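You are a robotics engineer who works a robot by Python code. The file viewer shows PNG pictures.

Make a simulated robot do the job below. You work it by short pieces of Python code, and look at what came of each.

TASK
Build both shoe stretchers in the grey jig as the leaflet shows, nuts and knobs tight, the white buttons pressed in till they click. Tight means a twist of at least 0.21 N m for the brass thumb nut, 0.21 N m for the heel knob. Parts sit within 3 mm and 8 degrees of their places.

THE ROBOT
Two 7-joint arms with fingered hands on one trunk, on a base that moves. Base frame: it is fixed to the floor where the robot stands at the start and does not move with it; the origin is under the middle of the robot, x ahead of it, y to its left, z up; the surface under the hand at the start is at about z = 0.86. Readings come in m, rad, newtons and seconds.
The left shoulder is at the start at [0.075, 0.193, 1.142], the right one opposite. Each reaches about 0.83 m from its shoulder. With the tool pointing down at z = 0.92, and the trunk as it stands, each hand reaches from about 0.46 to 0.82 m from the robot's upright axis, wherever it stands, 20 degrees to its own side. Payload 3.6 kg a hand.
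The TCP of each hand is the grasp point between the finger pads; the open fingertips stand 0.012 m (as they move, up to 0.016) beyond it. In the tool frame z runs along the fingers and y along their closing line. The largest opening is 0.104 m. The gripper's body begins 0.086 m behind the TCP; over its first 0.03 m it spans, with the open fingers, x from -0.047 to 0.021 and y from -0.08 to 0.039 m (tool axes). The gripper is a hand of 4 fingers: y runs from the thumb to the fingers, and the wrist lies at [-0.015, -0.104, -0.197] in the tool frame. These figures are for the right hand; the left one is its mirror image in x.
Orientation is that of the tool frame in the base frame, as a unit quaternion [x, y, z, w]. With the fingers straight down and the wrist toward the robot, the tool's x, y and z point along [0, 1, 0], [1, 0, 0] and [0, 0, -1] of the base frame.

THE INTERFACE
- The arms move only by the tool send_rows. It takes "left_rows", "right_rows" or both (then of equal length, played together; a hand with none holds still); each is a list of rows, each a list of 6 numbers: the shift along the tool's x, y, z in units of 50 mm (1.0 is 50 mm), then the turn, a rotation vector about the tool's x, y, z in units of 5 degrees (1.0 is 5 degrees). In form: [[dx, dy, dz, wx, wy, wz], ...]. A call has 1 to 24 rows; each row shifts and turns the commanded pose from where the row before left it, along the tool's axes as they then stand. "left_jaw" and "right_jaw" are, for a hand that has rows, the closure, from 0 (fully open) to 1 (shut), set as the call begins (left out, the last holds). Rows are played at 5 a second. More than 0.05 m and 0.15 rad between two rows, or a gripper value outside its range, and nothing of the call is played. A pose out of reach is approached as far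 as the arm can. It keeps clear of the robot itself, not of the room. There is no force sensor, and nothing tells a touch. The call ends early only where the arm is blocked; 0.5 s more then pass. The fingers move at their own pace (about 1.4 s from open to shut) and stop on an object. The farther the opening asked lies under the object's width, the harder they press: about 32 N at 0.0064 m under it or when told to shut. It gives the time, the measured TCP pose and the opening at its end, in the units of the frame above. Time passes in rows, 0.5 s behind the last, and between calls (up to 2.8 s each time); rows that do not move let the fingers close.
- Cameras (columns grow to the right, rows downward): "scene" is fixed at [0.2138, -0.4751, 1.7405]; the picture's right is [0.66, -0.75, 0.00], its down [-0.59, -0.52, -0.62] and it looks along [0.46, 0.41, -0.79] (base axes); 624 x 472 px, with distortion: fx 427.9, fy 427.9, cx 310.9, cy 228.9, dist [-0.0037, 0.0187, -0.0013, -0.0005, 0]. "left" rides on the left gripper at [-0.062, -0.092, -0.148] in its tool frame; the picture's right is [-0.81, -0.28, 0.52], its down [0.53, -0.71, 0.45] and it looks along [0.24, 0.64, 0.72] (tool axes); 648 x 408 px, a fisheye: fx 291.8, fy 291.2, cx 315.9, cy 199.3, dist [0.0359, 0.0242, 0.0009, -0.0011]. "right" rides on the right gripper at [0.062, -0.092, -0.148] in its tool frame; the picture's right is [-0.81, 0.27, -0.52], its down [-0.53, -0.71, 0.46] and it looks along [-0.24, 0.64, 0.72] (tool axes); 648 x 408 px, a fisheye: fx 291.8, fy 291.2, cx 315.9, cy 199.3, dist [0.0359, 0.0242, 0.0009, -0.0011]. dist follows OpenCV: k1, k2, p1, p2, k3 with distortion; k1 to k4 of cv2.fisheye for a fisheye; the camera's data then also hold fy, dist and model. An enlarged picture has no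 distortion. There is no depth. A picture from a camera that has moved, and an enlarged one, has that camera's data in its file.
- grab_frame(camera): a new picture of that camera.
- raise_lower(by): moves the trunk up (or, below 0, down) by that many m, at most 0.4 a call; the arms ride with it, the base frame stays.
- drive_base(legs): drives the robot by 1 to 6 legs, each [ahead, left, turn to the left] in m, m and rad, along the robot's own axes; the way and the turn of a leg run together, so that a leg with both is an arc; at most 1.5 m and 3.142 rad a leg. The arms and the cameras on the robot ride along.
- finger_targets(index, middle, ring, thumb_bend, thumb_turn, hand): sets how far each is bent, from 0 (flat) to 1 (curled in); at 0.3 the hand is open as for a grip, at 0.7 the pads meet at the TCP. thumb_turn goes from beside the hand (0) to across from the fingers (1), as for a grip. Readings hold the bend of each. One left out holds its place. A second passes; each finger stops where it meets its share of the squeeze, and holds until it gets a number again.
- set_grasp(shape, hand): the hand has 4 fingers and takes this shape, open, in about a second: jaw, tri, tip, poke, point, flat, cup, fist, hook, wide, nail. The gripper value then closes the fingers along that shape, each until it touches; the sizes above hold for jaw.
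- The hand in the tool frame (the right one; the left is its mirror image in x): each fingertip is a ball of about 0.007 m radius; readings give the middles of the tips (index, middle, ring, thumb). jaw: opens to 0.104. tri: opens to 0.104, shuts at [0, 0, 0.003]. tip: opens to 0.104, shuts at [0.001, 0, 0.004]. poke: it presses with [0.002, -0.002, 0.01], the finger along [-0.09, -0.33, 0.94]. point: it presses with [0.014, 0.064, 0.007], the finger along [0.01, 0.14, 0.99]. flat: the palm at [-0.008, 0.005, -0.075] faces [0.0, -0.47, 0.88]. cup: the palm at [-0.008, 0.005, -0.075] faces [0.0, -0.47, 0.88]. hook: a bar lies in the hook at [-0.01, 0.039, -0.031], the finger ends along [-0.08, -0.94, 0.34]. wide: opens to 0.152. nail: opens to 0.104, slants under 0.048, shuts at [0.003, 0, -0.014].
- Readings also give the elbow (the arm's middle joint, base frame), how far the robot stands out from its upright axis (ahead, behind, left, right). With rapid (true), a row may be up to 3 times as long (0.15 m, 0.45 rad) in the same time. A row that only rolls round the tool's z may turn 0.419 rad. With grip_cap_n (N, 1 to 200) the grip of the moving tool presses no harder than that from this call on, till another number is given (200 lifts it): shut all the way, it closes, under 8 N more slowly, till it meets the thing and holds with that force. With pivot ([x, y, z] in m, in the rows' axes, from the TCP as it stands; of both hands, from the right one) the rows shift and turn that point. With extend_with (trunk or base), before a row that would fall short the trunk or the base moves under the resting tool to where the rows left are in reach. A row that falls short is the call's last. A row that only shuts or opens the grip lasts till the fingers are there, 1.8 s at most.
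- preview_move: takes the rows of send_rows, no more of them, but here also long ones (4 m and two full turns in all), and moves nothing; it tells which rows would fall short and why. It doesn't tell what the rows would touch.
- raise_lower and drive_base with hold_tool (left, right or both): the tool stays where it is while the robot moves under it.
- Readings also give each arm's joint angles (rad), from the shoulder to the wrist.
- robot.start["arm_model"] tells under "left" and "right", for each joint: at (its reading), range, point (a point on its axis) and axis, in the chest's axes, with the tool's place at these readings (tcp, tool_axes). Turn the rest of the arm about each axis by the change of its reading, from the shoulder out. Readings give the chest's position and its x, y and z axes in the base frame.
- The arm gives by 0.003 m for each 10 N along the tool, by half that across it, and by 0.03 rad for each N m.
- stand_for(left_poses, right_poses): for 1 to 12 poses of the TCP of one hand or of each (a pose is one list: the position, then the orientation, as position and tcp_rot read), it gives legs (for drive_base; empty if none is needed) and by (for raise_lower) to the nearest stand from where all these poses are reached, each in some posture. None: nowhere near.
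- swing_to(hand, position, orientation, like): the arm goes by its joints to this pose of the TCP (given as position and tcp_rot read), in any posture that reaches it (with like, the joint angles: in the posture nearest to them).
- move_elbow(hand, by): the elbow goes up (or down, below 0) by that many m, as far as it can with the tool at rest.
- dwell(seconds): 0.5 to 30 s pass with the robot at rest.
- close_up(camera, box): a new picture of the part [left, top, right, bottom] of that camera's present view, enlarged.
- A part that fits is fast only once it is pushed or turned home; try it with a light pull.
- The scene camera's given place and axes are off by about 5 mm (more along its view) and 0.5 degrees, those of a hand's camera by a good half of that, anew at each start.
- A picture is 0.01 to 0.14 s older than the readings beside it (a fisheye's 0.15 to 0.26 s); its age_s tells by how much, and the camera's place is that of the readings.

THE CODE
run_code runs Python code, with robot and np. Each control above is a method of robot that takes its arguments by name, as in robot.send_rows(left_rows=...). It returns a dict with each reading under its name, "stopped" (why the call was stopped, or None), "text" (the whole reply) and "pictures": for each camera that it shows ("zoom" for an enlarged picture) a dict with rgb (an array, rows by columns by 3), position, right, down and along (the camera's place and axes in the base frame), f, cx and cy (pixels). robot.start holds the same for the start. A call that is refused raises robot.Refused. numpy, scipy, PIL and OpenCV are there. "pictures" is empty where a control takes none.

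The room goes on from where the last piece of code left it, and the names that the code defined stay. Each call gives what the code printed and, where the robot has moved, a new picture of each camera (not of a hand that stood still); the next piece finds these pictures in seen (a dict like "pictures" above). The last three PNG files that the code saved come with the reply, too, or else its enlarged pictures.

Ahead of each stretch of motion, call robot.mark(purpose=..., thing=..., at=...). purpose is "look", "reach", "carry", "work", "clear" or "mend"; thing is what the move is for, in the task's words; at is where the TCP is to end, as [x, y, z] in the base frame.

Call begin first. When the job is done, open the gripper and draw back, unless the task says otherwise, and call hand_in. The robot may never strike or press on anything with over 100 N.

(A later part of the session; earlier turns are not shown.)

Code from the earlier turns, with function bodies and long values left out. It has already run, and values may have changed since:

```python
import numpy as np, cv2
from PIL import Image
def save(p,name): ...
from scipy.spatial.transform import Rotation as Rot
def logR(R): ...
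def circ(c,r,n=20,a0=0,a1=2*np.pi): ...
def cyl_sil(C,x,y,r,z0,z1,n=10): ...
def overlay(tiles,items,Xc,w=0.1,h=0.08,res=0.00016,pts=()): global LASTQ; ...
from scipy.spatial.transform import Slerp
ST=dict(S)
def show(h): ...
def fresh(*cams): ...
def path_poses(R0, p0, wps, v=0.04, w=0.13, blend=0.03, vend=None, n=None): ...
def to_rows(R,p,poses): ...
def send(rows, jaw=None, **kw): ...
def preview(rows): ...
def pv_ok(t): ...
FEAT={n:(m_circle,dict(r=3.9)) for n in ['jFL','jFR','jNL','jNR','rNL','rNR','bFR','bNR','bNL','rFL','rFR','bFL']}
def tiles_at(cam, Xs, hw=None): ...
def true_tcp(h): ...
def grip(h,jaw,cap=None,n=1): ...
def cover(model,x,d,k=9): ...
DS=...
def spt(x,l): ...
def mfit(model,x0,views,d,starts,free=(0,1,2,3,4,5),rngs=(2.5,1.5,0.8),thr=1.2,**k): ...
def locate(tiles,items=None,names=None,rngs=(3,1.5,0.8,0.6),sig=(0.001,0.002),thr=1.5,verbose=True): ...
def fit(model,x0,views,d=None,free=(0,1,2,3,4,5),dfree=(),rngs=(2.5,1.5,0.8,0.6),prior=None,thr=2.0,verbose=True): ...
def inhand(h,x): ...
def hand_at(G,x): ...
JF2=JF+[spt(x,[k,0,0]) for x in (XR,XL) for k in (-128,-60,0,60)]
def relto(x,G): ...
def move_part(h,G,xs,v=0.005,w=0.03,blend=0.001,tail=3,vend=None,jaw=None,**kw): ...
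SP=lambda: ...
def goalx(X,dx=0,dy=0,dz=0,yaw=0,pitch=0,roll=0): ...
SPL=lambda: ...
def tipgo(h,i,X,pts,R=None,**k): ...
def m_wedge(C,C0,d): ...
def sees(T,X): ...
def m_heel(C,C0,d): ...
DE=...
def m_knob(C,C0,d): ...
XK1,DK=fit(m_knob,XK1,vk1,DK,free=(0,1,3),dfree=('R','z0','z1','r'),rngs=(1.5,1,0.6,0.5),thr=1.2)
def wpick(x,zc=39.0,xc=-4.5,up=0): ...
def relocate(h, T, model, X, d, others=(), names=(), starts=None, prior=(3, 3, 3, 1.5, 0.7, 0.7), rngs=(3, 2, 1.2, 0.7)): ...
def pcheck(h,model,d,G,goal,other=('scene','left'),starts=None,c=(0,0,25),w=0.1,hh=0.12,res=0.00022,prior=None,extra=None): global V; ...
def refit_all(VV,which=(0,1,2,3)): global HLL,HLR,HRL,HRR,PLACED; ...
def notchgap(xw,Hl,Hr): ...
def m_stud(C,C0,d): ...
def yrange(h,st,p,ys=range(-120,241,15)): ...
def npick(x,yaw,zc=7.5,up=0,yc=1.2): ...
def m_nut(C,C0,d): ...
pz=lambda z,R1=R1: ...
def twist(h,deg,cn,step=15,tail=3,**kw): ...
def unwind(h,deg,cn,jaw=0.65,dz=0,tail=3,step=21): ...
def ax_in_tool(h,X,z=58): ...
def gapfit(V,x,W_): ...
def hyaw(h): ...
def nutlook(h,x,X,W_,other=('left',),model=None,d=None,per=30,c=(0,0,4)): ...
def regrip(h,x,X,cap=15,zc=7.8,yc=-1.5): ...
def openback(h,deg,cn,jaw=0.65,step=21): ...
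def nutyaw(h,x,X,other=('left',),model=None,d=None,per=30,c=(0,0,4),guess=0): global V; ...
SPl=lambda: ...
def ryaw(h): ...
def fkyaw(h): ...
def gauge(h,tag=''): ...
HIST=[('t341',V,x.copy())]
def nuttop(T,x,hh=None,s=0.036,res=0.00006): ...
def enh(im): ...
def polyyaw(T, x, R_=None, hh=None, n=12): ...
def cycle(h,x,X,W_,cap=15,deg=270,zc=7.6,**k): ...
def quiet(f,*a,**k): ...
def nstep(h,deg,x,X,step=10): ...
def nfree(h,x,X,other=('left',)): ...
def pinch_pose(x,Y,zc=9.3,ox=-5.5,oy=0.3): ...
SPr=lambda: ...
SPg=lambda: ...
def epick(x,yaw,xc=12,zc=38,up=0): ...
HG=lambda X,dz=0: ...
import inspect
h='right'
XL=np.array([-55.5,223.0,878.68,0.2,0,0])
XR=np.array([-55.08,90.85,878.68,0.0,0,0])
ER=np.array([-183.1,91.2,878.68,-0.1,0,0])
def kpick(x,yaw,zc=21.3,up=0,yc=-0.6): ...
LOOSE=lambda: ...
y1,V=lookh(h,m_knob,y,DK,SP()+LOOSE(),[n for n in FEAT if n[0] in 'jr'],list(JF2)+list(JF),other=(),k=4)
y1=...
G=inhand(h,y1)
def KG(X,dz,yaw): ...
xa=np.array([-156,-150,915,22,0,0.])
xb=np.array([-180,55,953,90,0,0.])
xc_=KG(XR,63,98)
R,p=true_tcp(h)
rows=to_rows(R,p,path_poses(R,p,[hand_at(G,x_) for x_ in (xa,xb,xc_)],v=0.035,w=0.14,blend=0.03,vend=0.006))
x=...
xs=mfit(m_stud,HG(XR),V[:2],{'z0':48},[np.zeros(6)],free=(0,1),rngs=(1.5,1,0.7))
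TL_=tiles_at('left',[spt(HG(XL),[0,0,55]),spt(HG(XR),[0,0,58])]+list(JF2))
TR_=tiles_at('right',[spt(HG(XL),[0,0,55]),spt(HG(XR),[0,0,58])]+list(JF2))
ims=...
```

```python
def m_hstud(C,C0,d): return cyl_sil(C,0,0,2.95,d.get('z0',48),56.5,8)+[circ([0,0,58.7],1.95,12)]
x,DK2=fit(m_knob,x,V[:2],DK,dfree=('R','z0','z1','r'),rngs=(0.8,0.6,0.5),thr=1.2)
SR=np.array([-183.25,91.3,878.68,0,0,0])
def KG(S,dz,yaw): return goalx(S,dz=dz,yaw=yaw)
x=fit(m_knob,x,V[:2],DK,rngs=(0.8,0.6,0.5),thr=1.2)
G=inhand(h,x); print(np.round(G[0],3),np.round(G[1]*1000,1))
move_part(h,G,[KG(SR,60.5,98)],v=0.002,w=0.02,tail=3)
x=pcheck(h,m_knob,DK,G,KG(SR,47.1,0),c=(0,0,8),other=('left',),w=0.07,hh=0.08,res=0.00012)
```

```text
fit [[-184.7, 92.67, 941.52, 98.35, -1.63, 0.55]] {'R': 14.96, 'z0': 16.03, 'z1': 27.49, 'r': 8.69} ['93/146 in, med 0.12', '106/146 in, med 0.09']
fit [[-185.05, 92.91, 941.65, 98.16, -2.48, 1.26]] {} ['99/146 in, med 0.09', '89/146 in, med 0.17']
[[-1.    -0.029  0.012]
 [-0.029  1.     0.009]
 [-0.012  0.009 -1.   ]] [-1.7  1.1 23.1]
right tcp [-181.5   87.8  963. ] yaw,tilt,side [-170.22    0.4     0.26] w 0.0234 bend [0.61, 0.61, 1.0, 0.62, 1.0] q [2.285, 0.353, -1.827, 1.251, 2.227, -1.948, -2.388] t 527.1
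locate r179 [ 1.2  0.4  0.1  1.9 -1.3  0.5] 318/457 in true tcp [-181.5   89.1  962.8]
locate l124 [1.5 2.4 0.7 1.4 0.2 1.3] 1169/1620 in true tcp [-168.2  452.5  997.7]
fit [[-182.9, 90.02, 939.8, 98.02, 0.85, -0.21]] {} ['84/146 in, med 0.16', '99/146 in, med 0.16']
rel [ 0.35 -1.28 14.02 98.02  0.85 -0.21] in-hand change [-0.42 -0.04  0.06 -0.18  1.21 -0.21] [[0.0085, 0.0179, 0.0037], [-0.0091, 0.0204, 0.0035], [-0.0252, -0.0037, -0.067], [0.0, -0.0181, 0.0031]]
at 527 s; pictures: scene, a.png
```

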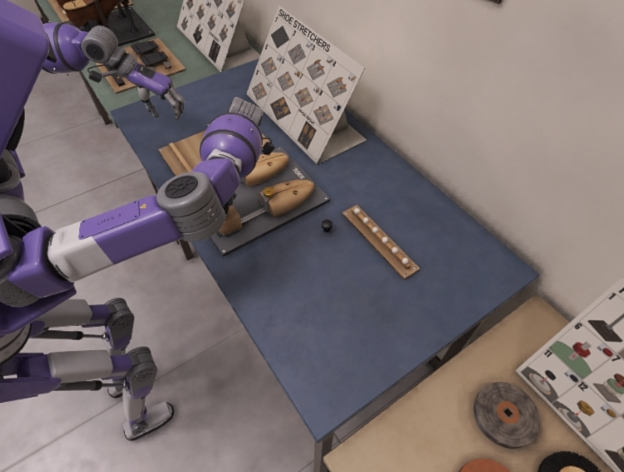

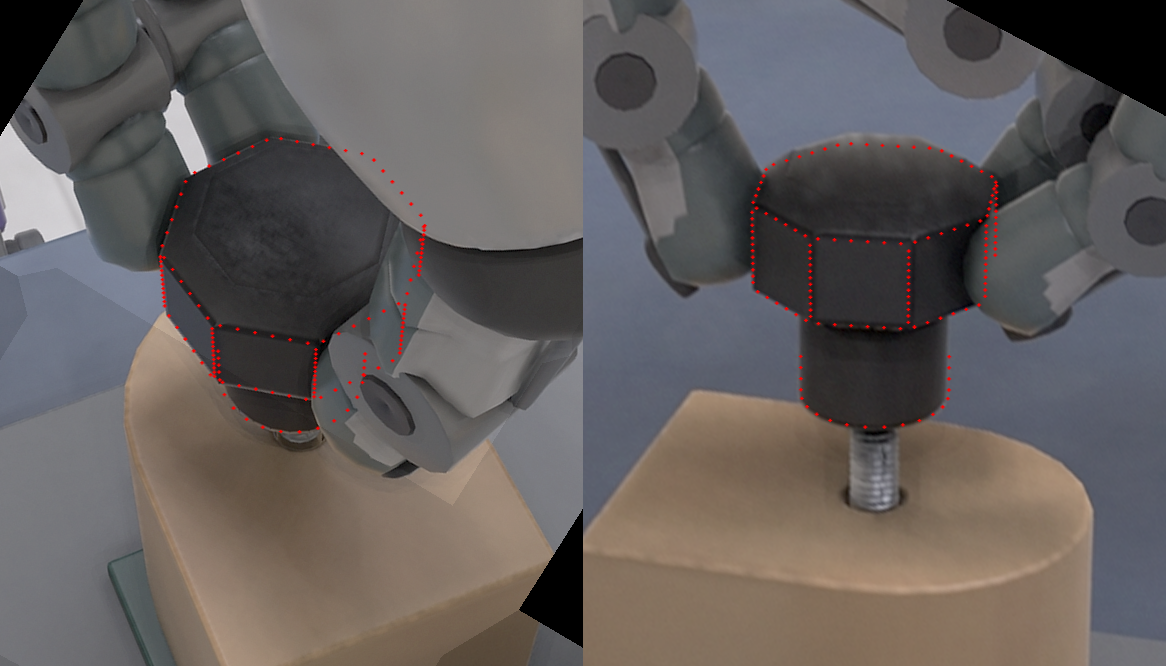

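```python
x,DK2=fit(m_knob,x,V[:2],DK2,dfree=('R','z0','z1','r'),rngs=(0.8,0.6,0.5),thr=1.2)
DK.update(DK2); print(relto(x,KG(SR,47.1,0)))
G=inhand(h,x); print(np.round(G[0],3),np.round(G[1]*1000,1))
move_part(h,G,[KG(SR,59.8,98),KG(SR,55,98)],v=0.002,w=0.02,tail=2)
x=pcheck(h,m_knob,DK,G,KG(SR,47.1,0),c=(0,0,8),other=('left',),w=0.07,hh=0.08,res=0.00012)
```

```text
fit [[-182.67, 90.28, 939.54, 98.26, 0.22, -0.79]] {'R': 14.91, 'z0': 15.93, 'z1': 27.41, 'r': 8.68} ['95/146 in, med 0.11', '103/146 in, med 0.12']
[ 0.58 -1.02 13.76 98.26  0.22 -0.79]
[[-1.    -0.028  0.001]
 [-0.028  0.999  0.023]
 [-0.002  0.023 -1.   ]] [-1.5  0.8 23.3]
right tcp [-180.7   89.9  956.6] yaw,tilt,side [-170.79    1.2     0.3 ] w 0.0227 bend [0.62, 0.61, 1.0, 0.62, 1.0] q [2.267, 0.346, -1.827, 1.236, 2.225, -1.948, -2.386] t 528.6
locate r180 [ 0.7 -0.3 -0.3  2.4 -0.3  0.3] 319/442 in true tcp [-181.7   90.3  956.7]
locate l124 [ 1.6  2.4  0.6  1.2 -0.1  1.2] 1125/1586 in true tcp [-168.4  452.5  997.7]
fit [[-182.81, 91.39, 933.3, 95.61, -0.05, -0.05]] {} ['90/146 in, med 0.15', '106/152 in, med 0.16']
rel [ 0.44  0.09  7.52 95.61 -0.05 -0.05] in-hand change [-0.09 -0.4  -0.16 -2.14 -0.27  0.05] [[0.0085, 0.0179, 0.0037], [-0.0095, 0.018, 0.0036], [-0.0252, -0.0037, -0.067], [0.0011, -0.0192, 0.0034]]
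at 529 s; pictures: scene, right, a.png
```

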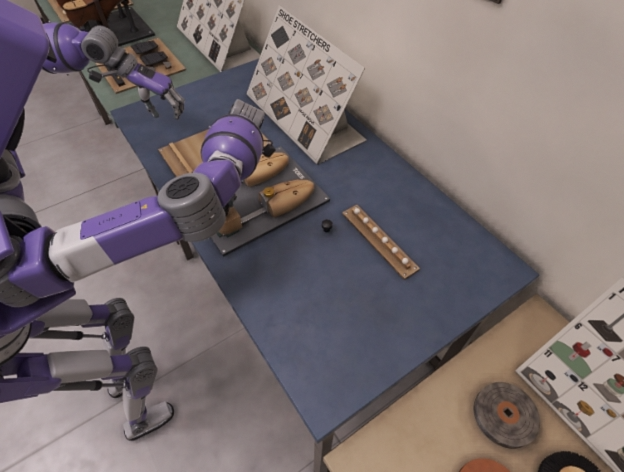

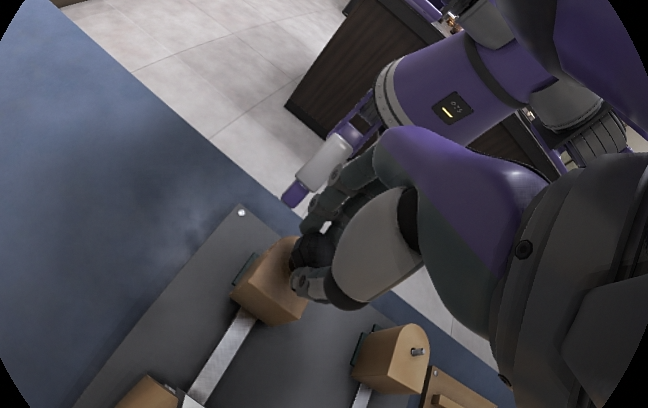

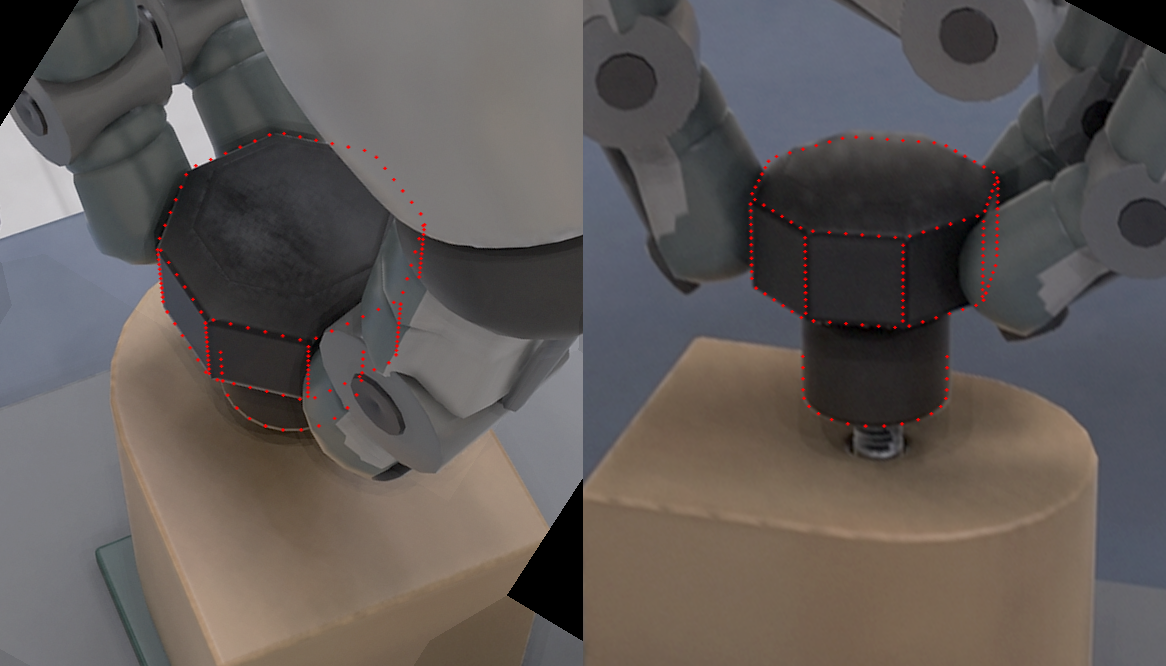

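```python
G=inhand(h,x)
move_part(h,G,[KG(SR,47.1+3.8,x[3])],v=0.0015,w=0.02,tail=2)
x=pcheck(h,m_knob,DK,G,KG(SR,47.1,0),c=(0,0,8),other=('left',),w=0.07,hh=0.08,res=0.00012)
print(np.round(ax_in_tool(h,SR,72)*1000,1))
```

```text
right tcp [-182.3   90.   953.5] yaw,tilt,side [-170.79    1.2     0.3 ] w 0.0226 bend [0.62, 0.61, 1.0, 0.62, 1.0] q [2.264, 0.347, -1.827, 1.241, 2.222, -1.943, -2.386] t 530.1
locate r181 [ 0.9 -0.5  0.3  1.8 -0.6 -0.8] 303/428 in true tcp [-182.2   90.   953.8]
locate l125 [1.6 2.3 0.7 1.3 0.  1.2] 1145/1617 in true tcp [-168.3  452.3  997.6]
fit [[-182.94, 91.01, 930.39, 96.44, 0.53, -0.45]] {} ['87/146 in, med 0.13', '104/146 in, med 0.15']
rel [ 0.31 -0.29  4.61 96.44  0.53 -0.45] in-hand change [-0.15 -0.28 -0.01  0.83  0.55 -0.35] [[0.0085, 0.0179, 0.0037], [-0.0095, 0.018, 0.0036], [-0.0252, -0.0037, -0.067], [0.0011, -0.0192, 0.0034]]
[-1.4  0.8  3.2]
at 530 s; pictures: scene, a.png
```

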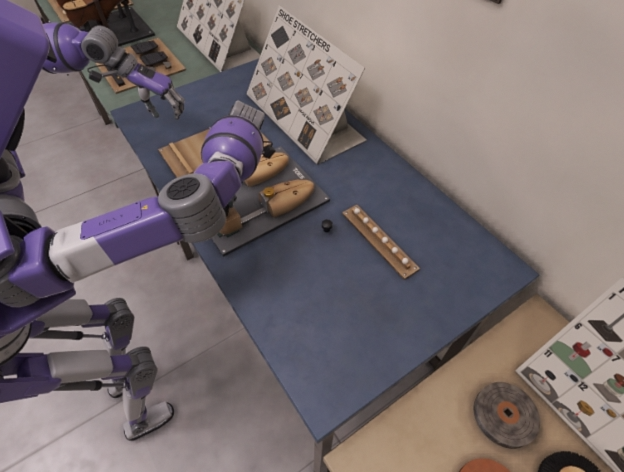

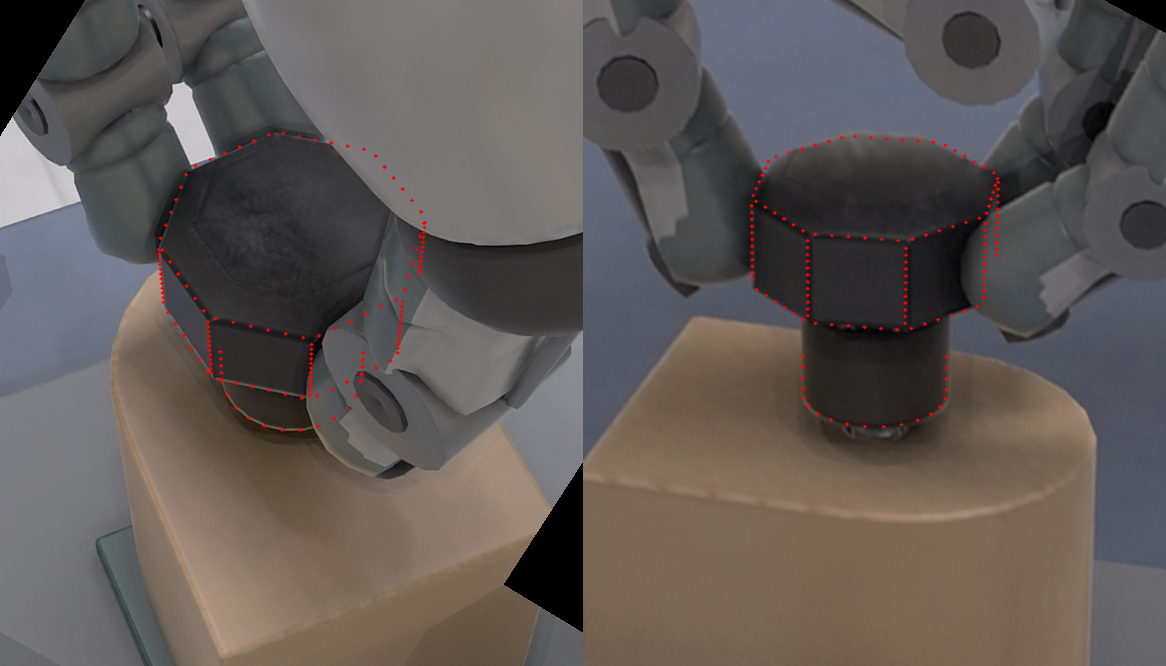

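```python
robot.mark(purpose='work',thing='heel knob',at=[float(v) for v in true_tcp(h)[1]])
cnk=[-0.0014,0.0006,0]
assert twist(h,270,cnk,tail=2,step=18); print(ST[h+'_fingertips'])
def klook(h,x,S,other=('left',),dys=(0,-10,10),dzs=(0,-1)):
    G=inhand(h,x)
    return pcheck(h,m_knob,DK,G,KG(S,47.1,0),c=(0,0,8),other=other,w=0.07,hh=0.08,res=0.00012,prior=[3,3,3,6,1,1],starts=[np.r_[0,0,dz,dy,0,0] for dz in dzs for dy in dys])
x=klook(h,x+[0,0,-0.7,-270,0,0],SR)
print(np.round(ax_in_tool(h,SR,72)*1000,1),hyaw(h))
```

```text
right tcp [-182.    91.5  954.5] yaw,tilt,side [-80.3    0.26  -0.79] w 0.0226 bend [0.63, 0.62, 1.0, 0.62, 1.0] q [2.506, 0.293, -2.046, 1.791, 1.676, -1.778, 2.759] t 534.0
[[0.0092, 0.0174, 0.004], [-0.0095, 0.018, 0.0036], [-0.0252, -0.0037, -0.067], [0.0001, -0.019, 0.0038]]
locate r182 [ 0.  -0.7 -0.1  1.7 -1.1  1.5] 744/1058 in true tcp [-181.    92.   953.4]
locate l126 [ 1.5  1.9  0.3  1.3 -1.1  1.3] 1168/1608 in true tcp [-168.5  452.4  998.1]
fit [[-183.22, 91.38, 929.54, -169.25, 0.28, -0.75]] {} ['95/146 in, med 0.14', '76/146 in, med 0.21']
rel [   0.03    0.08    3.76 -169.25    0.28   -0.75] in-hand change [ 1.05 -1.02 -0.46  4.3  -0.41 -0.41] [[0.0092, 0.0174, 0.004], [-0.0095, 0.018, 0.0036], [-0.0252, -0.0037, -0.067], [0.0001, -0.019, 0.0038]]
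[-2.4  0.3  2.8] -80.38662842087412
at 534 s; pictures: scene, right, a.png
```

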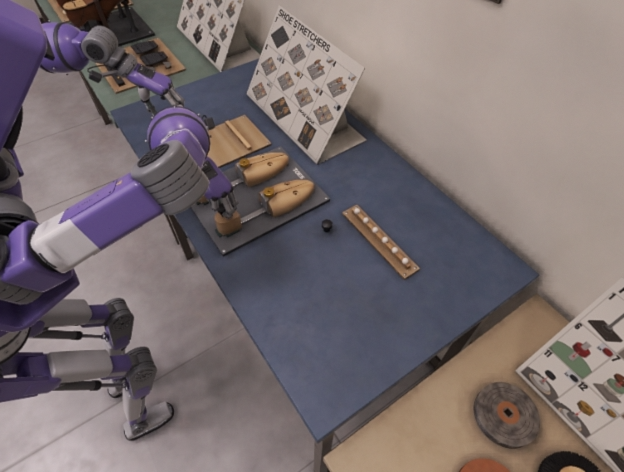

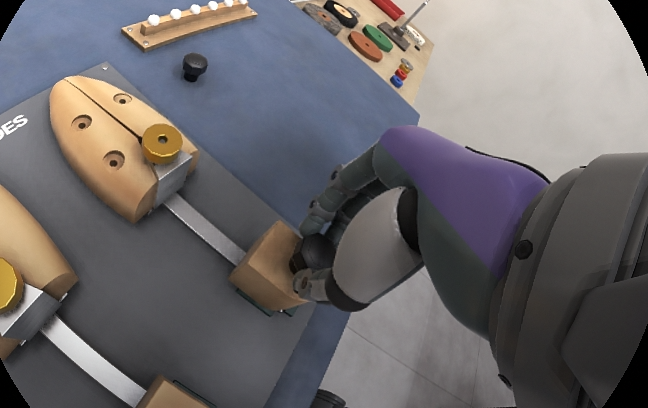

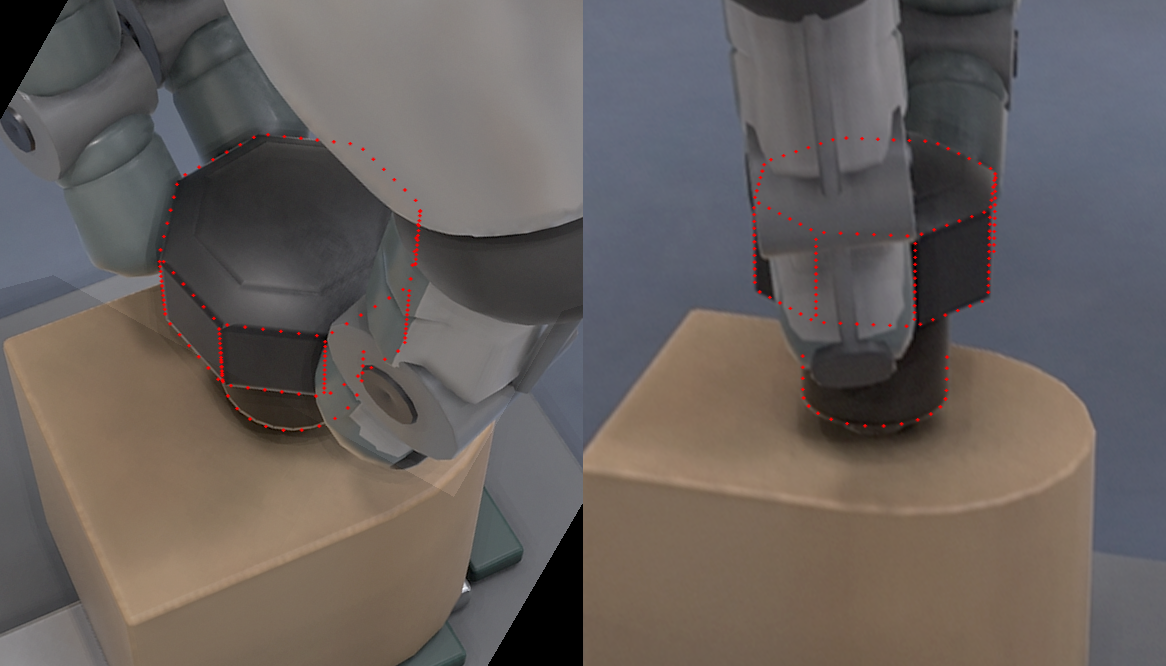

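```python
cnk=[-0.0018,0.0005,0]
assert openback(h,270,cnk,jaw=0.64)
x[3]=(x[3]+180)%360-180
x=klook(h,x,SR)
print(np.round(ax_in_tool(h,SR,72)*1000,1),hyaw(h)%360,(hyaw(h)-x[3]+22.5)%45-22.5)
```

```text
right tcp [-182.    88.9  953.6] yaw,tilt,side [-170.38    1.13    0.05] w 0.0378 bend [0.56, 0.56, 0.95, 0.56, 1.0] q [2.262, 0.349, -1.834, 1.244, 2.224, -1.936, -2.393] t 539.0
locate r183 [-0.9  1.2  2.   1.  -1.3  0.3] 329/461 in true tcp [-183.5   89.4  951.1]
locate l127 [ 2.4  3.2  1.8 -0.3  3.2 -0.5] 1029/1570 in true tcp [-168.7  452.5  995.8]
fit [[-183.07, 90.98, 929.98, -167.95, 0.38, 0.45]] {} ['98/146 in, med 0.13', '124/146 in, med 0.10']
rel [   0.18   -0.32    4.2  -167.95    0.38    0.45] in-hand change [-0.45  0.44  2.98  1.25  0.1   1.11] [[0.0086, 0.0248, 0.0039], [-0.0093, 0.0255, 0.0035], [-0.025, -0.0069, -0.0559], [-0.0002, -0.0272, 0.0025]]
[-1.8 -0.5  0.4] 189.61679824933302 -2.4351188182526755
at 539 s; pictures: scene, right, a.png
```

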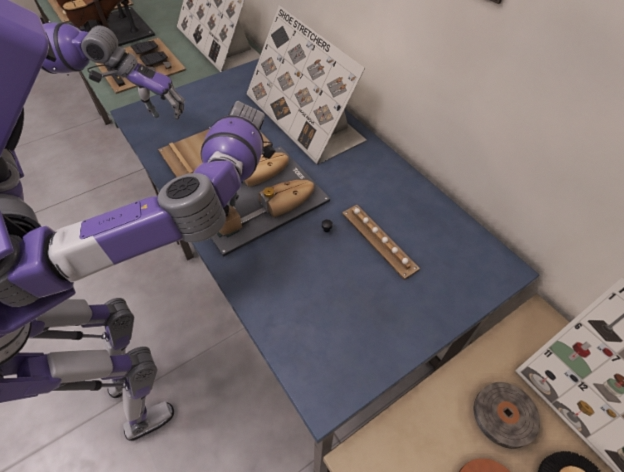

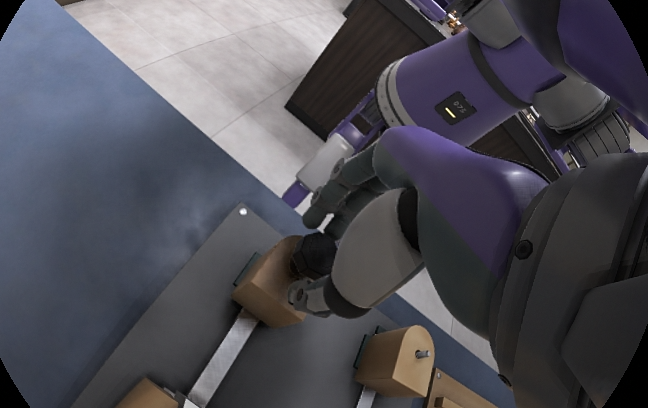

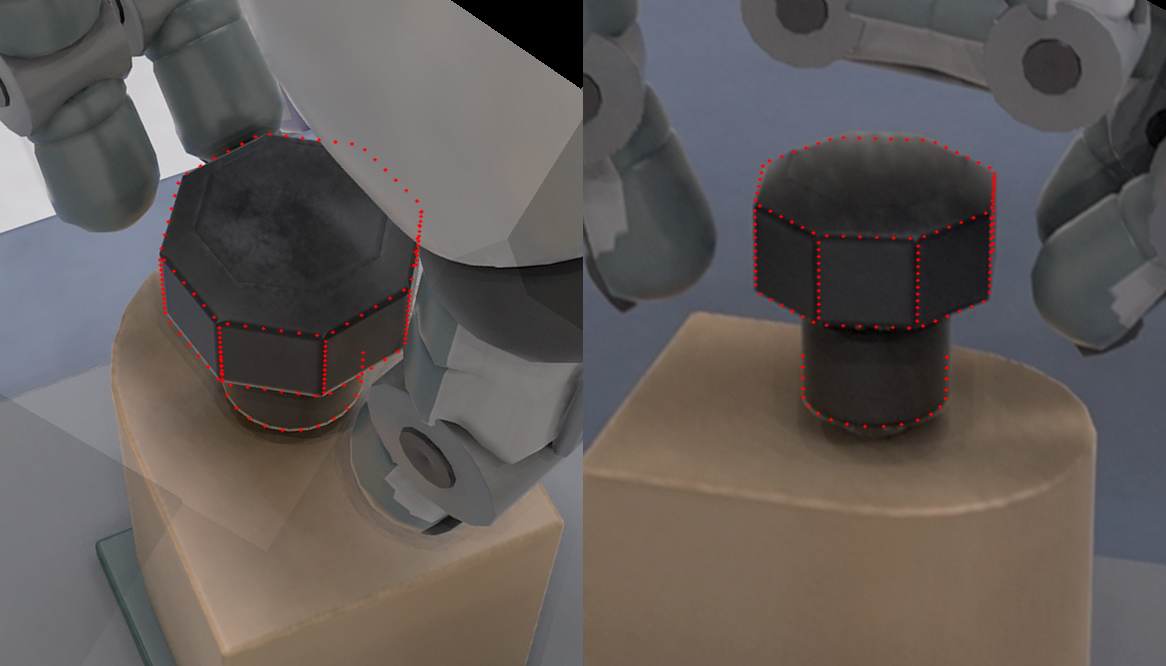

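```python
x=klook(h,x,SR)
print(np.round(ax_in_tool(h,SR,72)*1000,1),hyaw(h)%360,(hyaw(h)-x[3]+22.5)%45-22.5); show(h); print(ST['chest position'])
```

```text
locate r183 [-0.9  1.2  2.   1.  -1.2  0.2] 330/463 in true tcp [-183.5   89.4  951.1]
locate l127 [ 2.6  2.8  1.8 -1.   2.4  0.9] 1135/1578 in true tcp [-168.7  452.3  995.9]
fit [[-183.16, 91.02, 929.72, -168.23, 0.31, 0.59]] {} ['98/146 in, med 0.13', '124/146 in, med 0.09']
rel [   0.09   -0.28    3.94 -168.23    0.31    0.59] in-hand change [ 0.08 -0.06 -0.25 -0.29 -0.07  0.15] [[0.0086, 0.0248, 0.0039], [-0.0093, 0.0255, 0.0035], [-0.025, -0.0069, -0.0559], [-0.0002, -0.0272, 0.0025]]
[-1.8 -0.5  0.4] 189.62013649359963 -2.14763686505367
right tcp [-182.    88.9  953.6] yaw,tilt,side [-170.38    1.13    0.05] w 0.0378 bend [0.56, 0.56, 0.95, 0.56, 1.0] q [2.262, 0.349, -1.834, 1.244, 2.224, -1.936, -2.393] t 539.0
[0.2023, 0.3389, 1.1505]
at 539 s; pictures: a.png
```

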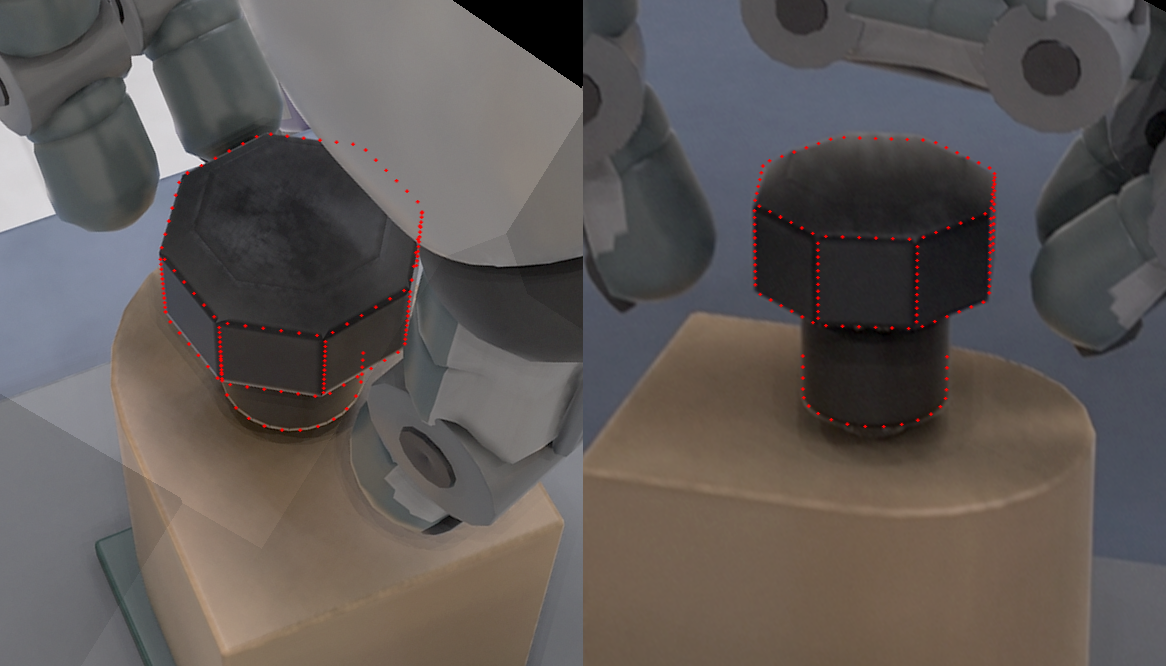

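```python
def kregrip(h,x,cap=15,zc=21.6,ox=-0.4,oy=0.0,Y0=189,n=6):
    R,p=true_tcp(h); Y=Y0+((x[3]-Y0+22.5)%45-22.5)
    p1,R1=pinch_pose(x,Y,zc=zc,ox=ox,oy=oy)
    rows=to_rows(R,p,[(p+(p1-p)*f,Slerp([0,1],Rot.from_matrix([R,R1]))(f).as_matrix()) for f in ((1,) if np.linalg.norm(logR(R.T@R1))<0.1 else (0.33,0.67,1))])
    print('corr',np.round(np.sum(rows,0)*[50,50,50,5,5,5],1))
    send({h:rows+[[0.]*6]*(n-1)},{h:1.0},grip_cap_n=cap); fresh(h); show(h); print(ST[h+'_fingertips'])
def kcycle(h,x,S,deg=270,cap=15,back=None):
    kregrip(h,x,cap=cap)
    c_=[-0.0006,0.0,0]
    assert twist(h,deg,c_,tail=0,step=18); print(ST[h+'_fingertips'])
    x=x+[0,0,-deg/360,-deg,0,0]; x[3]=(x[3]+180)%360-180; x[4:]=0
    assert openback(h,back or deg,c_,jaw=0.64)
    y=klook(h,x,S); HIST.append((ST['time'],V[:2],y.copy())); print('lag %.1f'%(y[3]-x[3]),np.round(ax_in_tool(h,S,72)*1000,1)); return y
x=kcycle(h,x,SR)
a_=np.array(Image.open('a.png')) if 'Image' in globals() else None
if abs(relto(x,SR)[0])<1.2 and abs(relto(x,SR)[1])<1.2: x=kcycle(h,x,SR)
```

```text
corr [-1.1 -0.5 -3.9  1.2 -0.2 -2.1]
right tcp [-182.6   89.6  955.9] yaw,tilt,side [-168.52    0.24    0.25] w 0.0212 bend [0.61, 0.61, 1.0, 0.62, 1.0] q [2.271, 0.349, -1.827, 1.262, 2.206, -1.937, -2.41] t 540.7
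[[0.0089, 0.0189, 0.0036], [-0.0085, 0.0192, 0.0039], [-0.0254, -0.0058, -0.0627], [0.0, -0.0187, 0.0035]]
right tcp [-181.7   91.4  956.1] yaw,tilt,side [-78.24   0.1    0.46] w 0.0206 bend [0.62, 0.62, 1.0, 0.62, 1.0] q [2.524, 0.305, -2.047, 1.827, 1.655, -1.759, 2.756] t 544.5
[[0.0093, 0.0165, 0.0048], [-0.0101, 0.0184, 0.0042], [-0.025, -0.0036, -0.0655], [0.0, -0.0187, 0.0035]]
right tcp [-182.2   90.5  957.1] yaw,tilt,side [-168.28    0.24    0.09] w 0.0365 bend [0.55, 0.55, 0.95, 0.56, 1.0] q [2.29, 0.349, -1.845, 1.272, 2.224, -1.93, -2.41] t 549.3
locate r186 [ 0.5 -0.4 -0.4  1.9  0.3 -2. ] 288/419 in true tcp [-183.8   91.3  957.1]
locate l128 [1.3 2.  0.5 0.9 0.6 2. ] 1161/1622 in true tcp [-168.2  452.4  998.2]
fit [[-182.92, 90.88, 928.88, -78.02, -0.48, 0.34]] {} ['118/146 in, med 0.15', '123/146 in, med 0.16']
rel [  0.33  -0.42   3.1  -78.02  -0.48   0.34] in-hand change [ 0.29  0.71 -0.99  0.08 -0.53  0.41] [[0.0086, 0.0256, 0.0037], [-0.0086, 0.0252, 0.0049], [-0.025, -0.007, -0.0547], [0.0, -0.027, 0.0033]]
lag 0.2 [ 0.1 -0.6  6.4]
corr [ 1.  -0.8  3.   0.3  0.  -0.2]
right tcp [-181.1   89.6  954.3] yaw,tilt,side [-167.87   -0.17    0.32] w 0.0227 bend [0.61, 0.61, 1.0, 0.61, 1.0] q [2.286, 0.347, -1.847, 1.272, 2.21, -1.929, -2.417] t 551.0
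[[0.0092, 0.0184, 0.0048], [-0.0092, 0.0193, 0.0033], [-0.0248, -0.0066, -0.0637], [0.0003, -0.0184, 0.0032]]
right tcp [-181.3   90.8  953.5] yaw,tilt,side [-78.01   0.1    0.58] w 0.0215 bend [0.62, 0.62, 1.0, 0.62, 1.0] q [2.519, 0.318, -2.028, 1.836, 1.641, -1.775, 2.754] t 554.9
[[0.0086, 0.0155, 0.0036], [-0.0094, 0.0183, 0.0025], [-0.0241, -0.0042, -0.0654], [-0.0013, -0.0202, 0.0034]]
right tcp [-181.6   90.7  953. ] yaw,tilt,side [-168.19   -0.08   -0.08] w 0.0369 bend [0.55, 0.55, 0.95, 0.55, 1.0] q [2.286, 0.346, -1.864, 1.267, 2.22, -1.913, -2.429] t 559.8
locate r189 [ 1.1  0.   0.8  3.6 -0.1 -2.7] 305/444 in true tcp [-181.9   91.   953.2]
locate l129 [1.6 2.2 1.1 1.2 0.1 1.6] 1187/1626 in true tcp [-168.   452.2  997.3]
fit [[-183.02, 90.88, 928.36, 13.59, -0.21, -0.66]] {} ['102/146 in, med 0.16', '120/134 in, med 0.14']
rel [ 0.23 -0.42  2.58 13.59 -0.21 -0.66] in-hand change [ 1.35 -0.8   0.05  1.39 -0.33 -0.71] [[0.0089, 0.0259, 0.0035], [-0.0088, 0.0263, 0.0039], [-0.0256, -0.0076, -0.0564], [-0.0004, -0.0268, 0.004]]
lag 1.6 [-0.5  1.3  2.5]
at 560 s; pictures: scene, a.png
```

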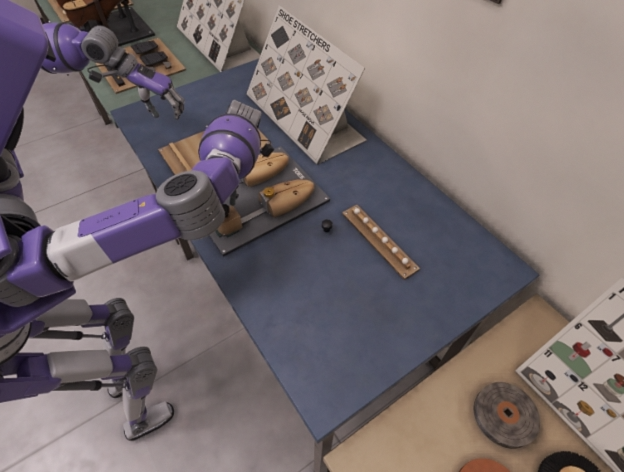

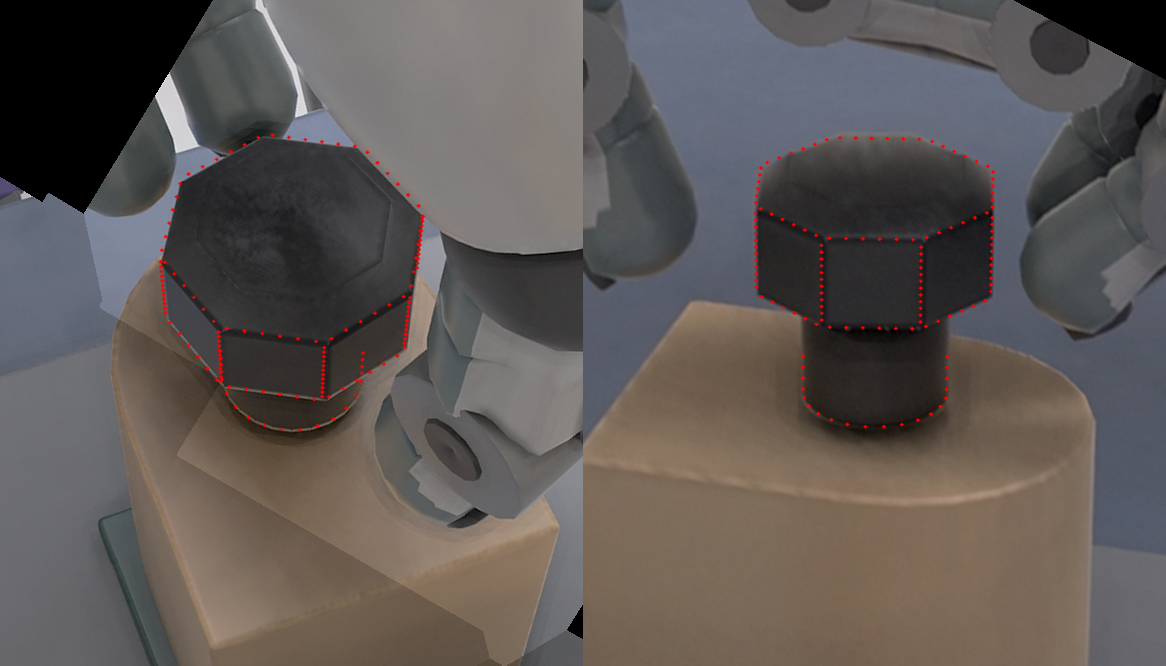

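```python
x=kcycle(h,x,SR)
r_=relto(x,KG(SR,47.1,0))
if abs(r_[0])<1.2 and abs(r_[1])<1.2 and r_[2]>1.35: x=kcycle(h,x,SR)
```

```text
corr [ 0.3  1.1 -0.4 -0.1 -0.1 -1.6]
right tcp [-182.2   88.5  952.7] yaw,tilt,side [-166.25   -0.08    0.08] w 0.022 bend [0.62, 0.61, 1.0, 0.61, 1.0] q [2.286, 0.346, -1.862, 1.278, 2.208, -1.922, -2.449] t 561.5
[[0.0081, 0.017, 0.0039], [-0.0087, 0.018, 0.0043], [-0.0261, -0.0068, -0.0632], [-0.0001, -0.0202, 0.0034]]
right tcp [-181.    91.6  953.6] yaw,tilt,side [-76.06   0.11   0.23] w 0.0212 bend [0.62, 0.62, 1.0, 0.62, 1.0] q [2.515, 0.323, -2.028, 1.848, 1.623, -1.77, 2.731] t 565.6
[[0.0081, 0.017, 0.0039], [-0.0085, 0.0183, 0.0044], [-0.0258, -0.0041, -0.0662], [-0.0009, -0.0198, 0.0027]]
right tcp [-182.7   89.7  953.1] yaw,tilt,side [-166.17   -0.16    0.16] w 0.0373 bend [0.55, 0.55, 0.95, 0.56, 1.0] q [2.281, 0.346, -1.857, 1.278, 2.203, -1.922, -2.447] t 571.1
locate r192 [ 1.4  0.1 -1.3  1.2  0.2  0. ] 323/451 in true tcp [-182.7   90.   955.2]
locate l130 [1.5 2.3 0.5 1.3 0.2 1.3] 1154/1612 in true tcp [-168.3  452.6  997.7]
fit [[-183.17, 91.27, 927.39, 106.08, -0.02, -0.23]] {} ['116/146 in, med 0.14', '119/134 in, med 0.12']
rel [  0.08  -0.03   1.61 106.08  -0.02  -0.23] in-hand change [-0.35  0.31 -1.93  2.46 -0.03 -0.3 ] [[0.009, 0.0265, 0.0039], [-0.0092, 0.0255, 0.0042], [-0.0252, -0.0068, -0.0545], [0.0001, -0.0262, 0.003]]
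lag 2.5 [-1.4  0.2  4.5]
corr [-1.   0.1  2.6 -0.2 -0.2 -2.3]
right tcp [-182.1   90.8  950.6] yaw,tilt,side [-164.14   -0.     -0.32] w 0.0234 bend [0.62, 0.62, 1.0, 0.6, 1.0] q [2.272, 0.339, -1.855, 1.274, 2.189, -1.93, -2.48] t 572.8
[[0.0071, 0.0179, 0.0031], [-0.0092, 0.0178, 0.003], [-0.0248, -0.0072, -0.0638], [0.0004, -0.0205, 0.0026]]
right tcp [-181.3   90.8  949.3] yaw,tilt,side [-73.88  -0.11   0.46] w 0.0225 bend [0.63, 0.62, 1.0, 0.62, 1.0] q [2.517, 0.326, -2.039, 1.868, 1.6, -1.749, 2.712] t 576.6
[[0.0079, 0.0169, 0.0044], [-0.0092, 0.0178, 0.003], [-0.0248, -0.0046, -0.0661], [-0.0015, -0.0198, 0.0032]]
right tcp [-183.5   89.5  950.8] yaw,tilt,side [-163.98   -0.     -0.32] w 0.0382 bend [0.56, 0.55, 0.95, 0.55, 1.0] q [2.283, 0.337, -1.861, 1.276, 2.196, -1.929, -2.482] t 581.5
locate r195 [ 0.  -0.2 -0.   1.9 -0.9 -1.3] 398/553 in true tcp [-182.9   91.3  951.6]
locate l131 [1.4 1.7 0.6 0.9 0.3 1.7] 1122/1577 in true tcp [-168.1  452.1  998.1]
fit [[-183.29, 91.41, 926.68, -161.19, -0.03, -0.11]] {} ['124/146 in, med 0.16', '128/146 in, med 0.11']
rel [  -0.04    0.11    0.9  -161.19   -0.03   -0.11] in-hand change [-0.33 -0.52 -0.12  2.6   0.02 -0.13] [[0.0071, 0.0244, 0.0034], [-0.0087, 0.0266, 0.0042], [-0.0248, -0.0065, -0.0564], [-0.0012, -0.0274, 0.0025]]
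lag 2.7 [-0.1  0.4  0.9]
at 582 s; pictures: scene, right, a.png
```

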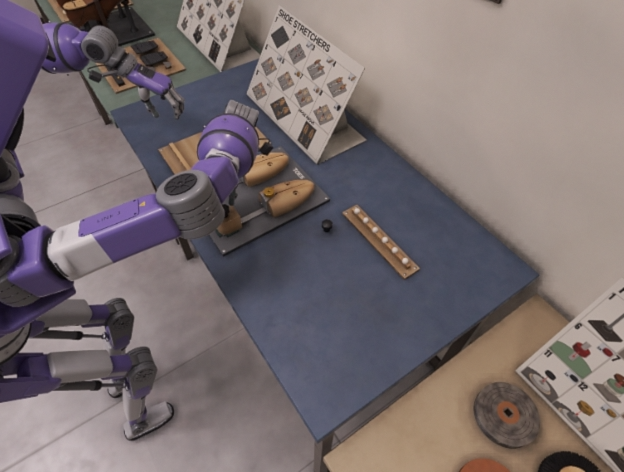

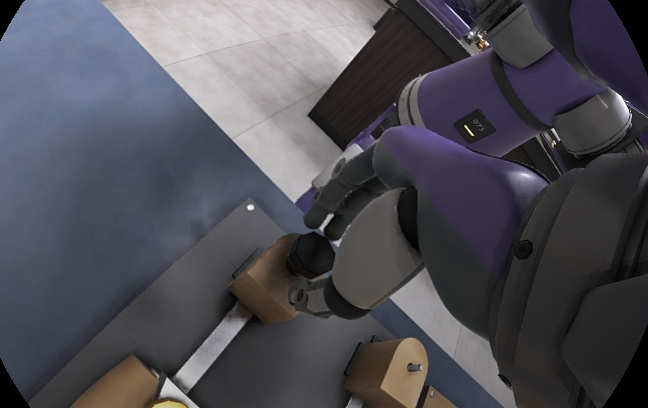

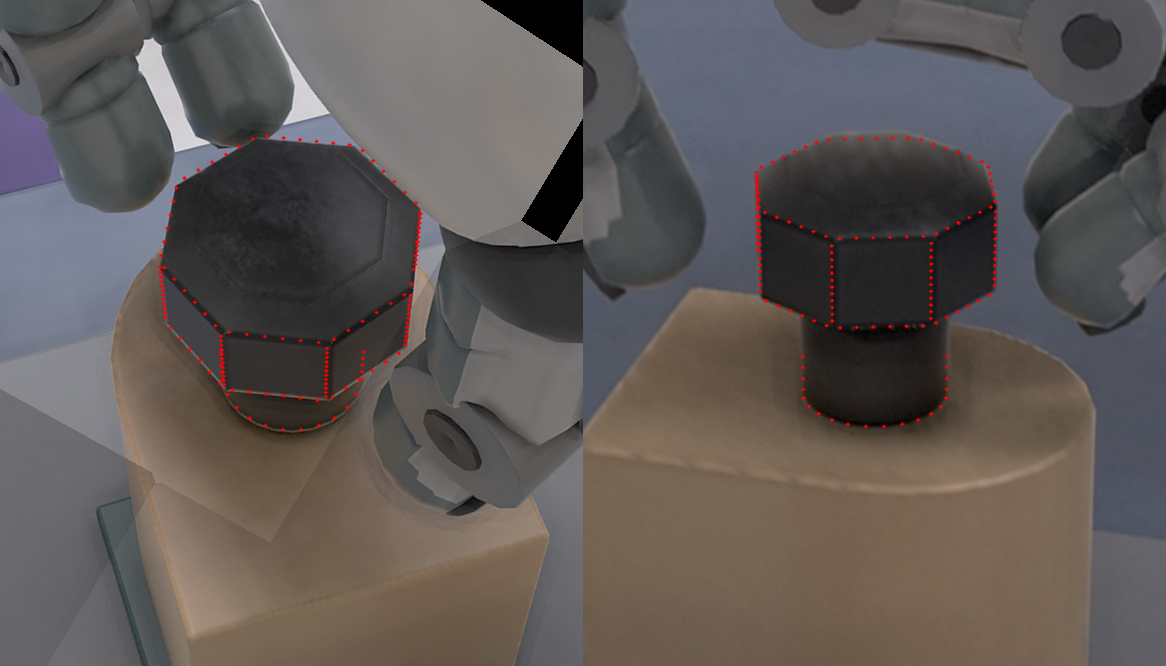

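```python
def kmeas(h,x,S,tag=''):
    global V
    fresh(h,'left'); pts=list(cover(m_knob,x,DK,4)); V=[]
    for cam in (h,'left'):
        T=tiles_at(cam,pts+list(JF2)); locate(T,SP(),[n for n in FEAT if n[0] in 'jr'],rngs=(4,2.5,1.5,0.8,0.6),verbose=False); V.append(T)
    y=quiet(mfit,m_knob,x,V,DK,[np.r_[0,0,0,dy,0,0] for dy in (0,7,14,-6)],rngs=(2.5,1.5,1.0,0.6),thr=1.2,prior=[3,3,1,8,1.5,1.5])
    lag=(y[3]-hyaw(h)+15)%45-15; HIST.append((ST['time'],V[:2],y.copy()))
    print(tag,'hand %.1f (rd %.2f fk %.2f) knob %.1f lag %.1f'%(hyaw(h),ryaw(h),fkyaw(h),y[3],lag),'rel',np.round(relto(y,KG(S,47.1,0))[[0,1,2,4,5]],1),'tool',np.round(ax_in_tool(h,S,68)*1000,1),np.round(np.array(ST[h+'_fingertips'])[[0,1,3]]*1000,1).tolist())
    save(np.hstack([overlay(v,[(m_knob,y,DK)],spt(y,[0,0,8]),0.07,0.08,0.00012) for v in V]),'a.png')
    return y,lag
def kstep(h,deg,x,S,c_=(-0.0006,0,0),step=15,tail=1):
    assert quiet(twist,h,deg,c_,step=step,tail=tail)
    x=x+[0,0,-deg/360,-deg,0,0]; x[3]=(x[3]+180)%360-180
    return kmeas(h,x,S)
kregrip(h,x)
for deg in (100,40,40,40,40):
    x,lag=kstep(h,deg,x,SR)
    if lag>6.5: break
```

```text
corr [ 0.2  0.4 -0.3  0.   0.3 -2.8]
right tcp [-181.4   90.6  952.9] yaw,tilt,side [-161.14    0.01    0.32] w 0.0244 bend [0.61, 0.62, 1.0, 0.6, 1.0] q [2.286, 0.325, -1.861, 1.281, 2.173, -1.948, -2.512] t 583.2
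[[0.0097, 0.0183, 0.0044], [-0.009, 0.0179, 0.004], [-0.0253, -0.0066, -0.0628], [0.0001, -0.0203, 0.0027]]
 hand 98.8 (rd 98.67 fk 98.79) knob 100.5 lag 1.7 rel [ 0.1 -0.6  0.3  0.5  0. ] tool [-0.5 -0.4  5.1] [[7.7, 17.8, 3.1], [-10.2, 18.2, 4.1], [0.1, -20.3, 2.7]]
 hand 59.1 (rd 58.97 fk 59.10) knob 65.8 lag 6.7 rel [-0.1 -0.3  0.4  0.4  0.3] tool [-1.4  0.1  5.4] [[9.4, 17.3, 5.0], [-9.1, 18.0, 4.0], [-0.8, -19.6, 2.8]]
at 587 s; pictures: scene, right, a.png
```

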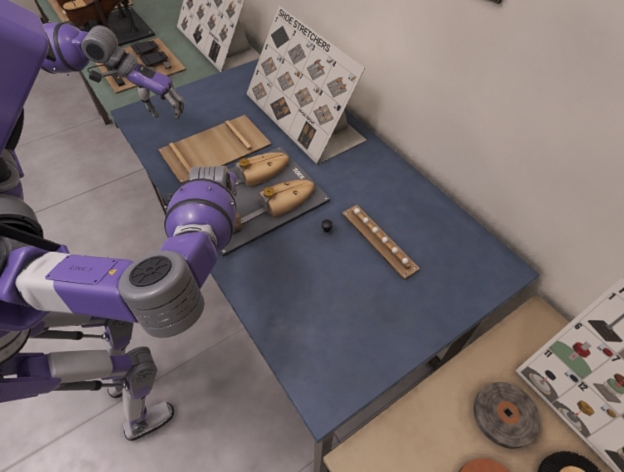

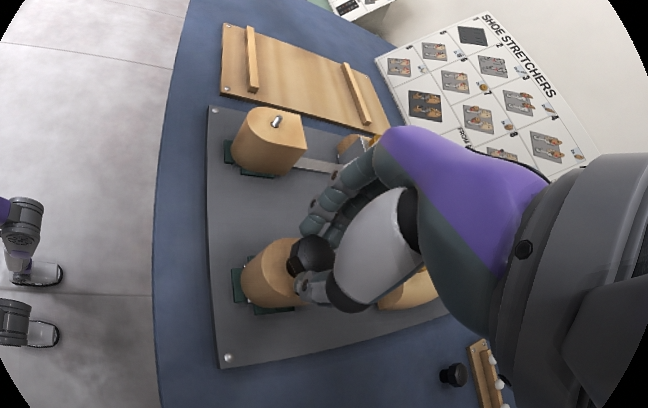

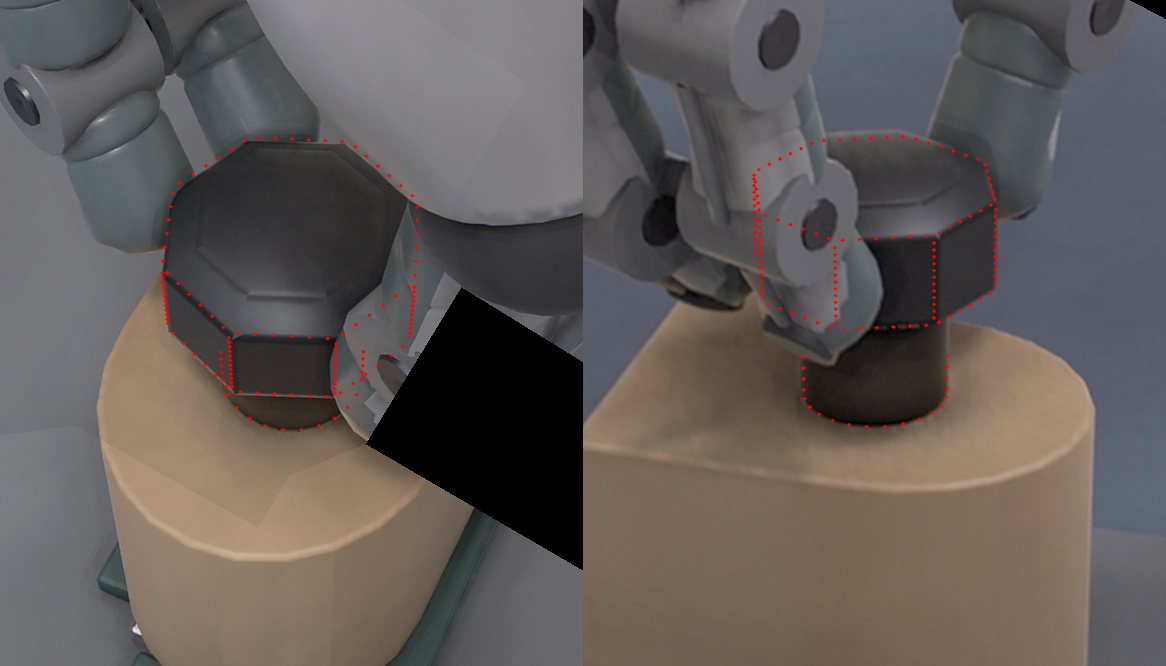

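```python
quiet(grip,h,1.0,cap=200,n=1)
x,lag=kmeas(h,x,SR,'squeezed')
for deg in (15,15,15):
    x,lag=kstep(h,deg,x,SR,c_=(-0.0014,0,0),step=8)
    r_=relto(x,KG(SR,47.1,0))
    if lag>14 or np.hypot(r_[0],r_[1])>1.5: break
```

```text
squeezed hand 59.1 (rd 59.12 fk 59.04) knob 66.9 lag 7.8 rel [ 0.  -0.3  0.4  0.7  0.1] tool [-0.9  0.3  5.2] [[9.8, 16.7, 4.1], [-13.8, 13.8, 3.4], [-1.4, -18.1, 2.3]]
 hand 45.0 (rd 43.99 fk 44.14) knob 58.8 lag 13.8 rel [-0.6  1.8  1.1  1.  -0.9] tool [-0.  -0.5  5.8] [[9.8, 16.7, 4.1], [-8.3, 16.6, 3.9], [-0.2, -17.2, 2.0]]
at 588 s; pictures: scene, right, a.png
```

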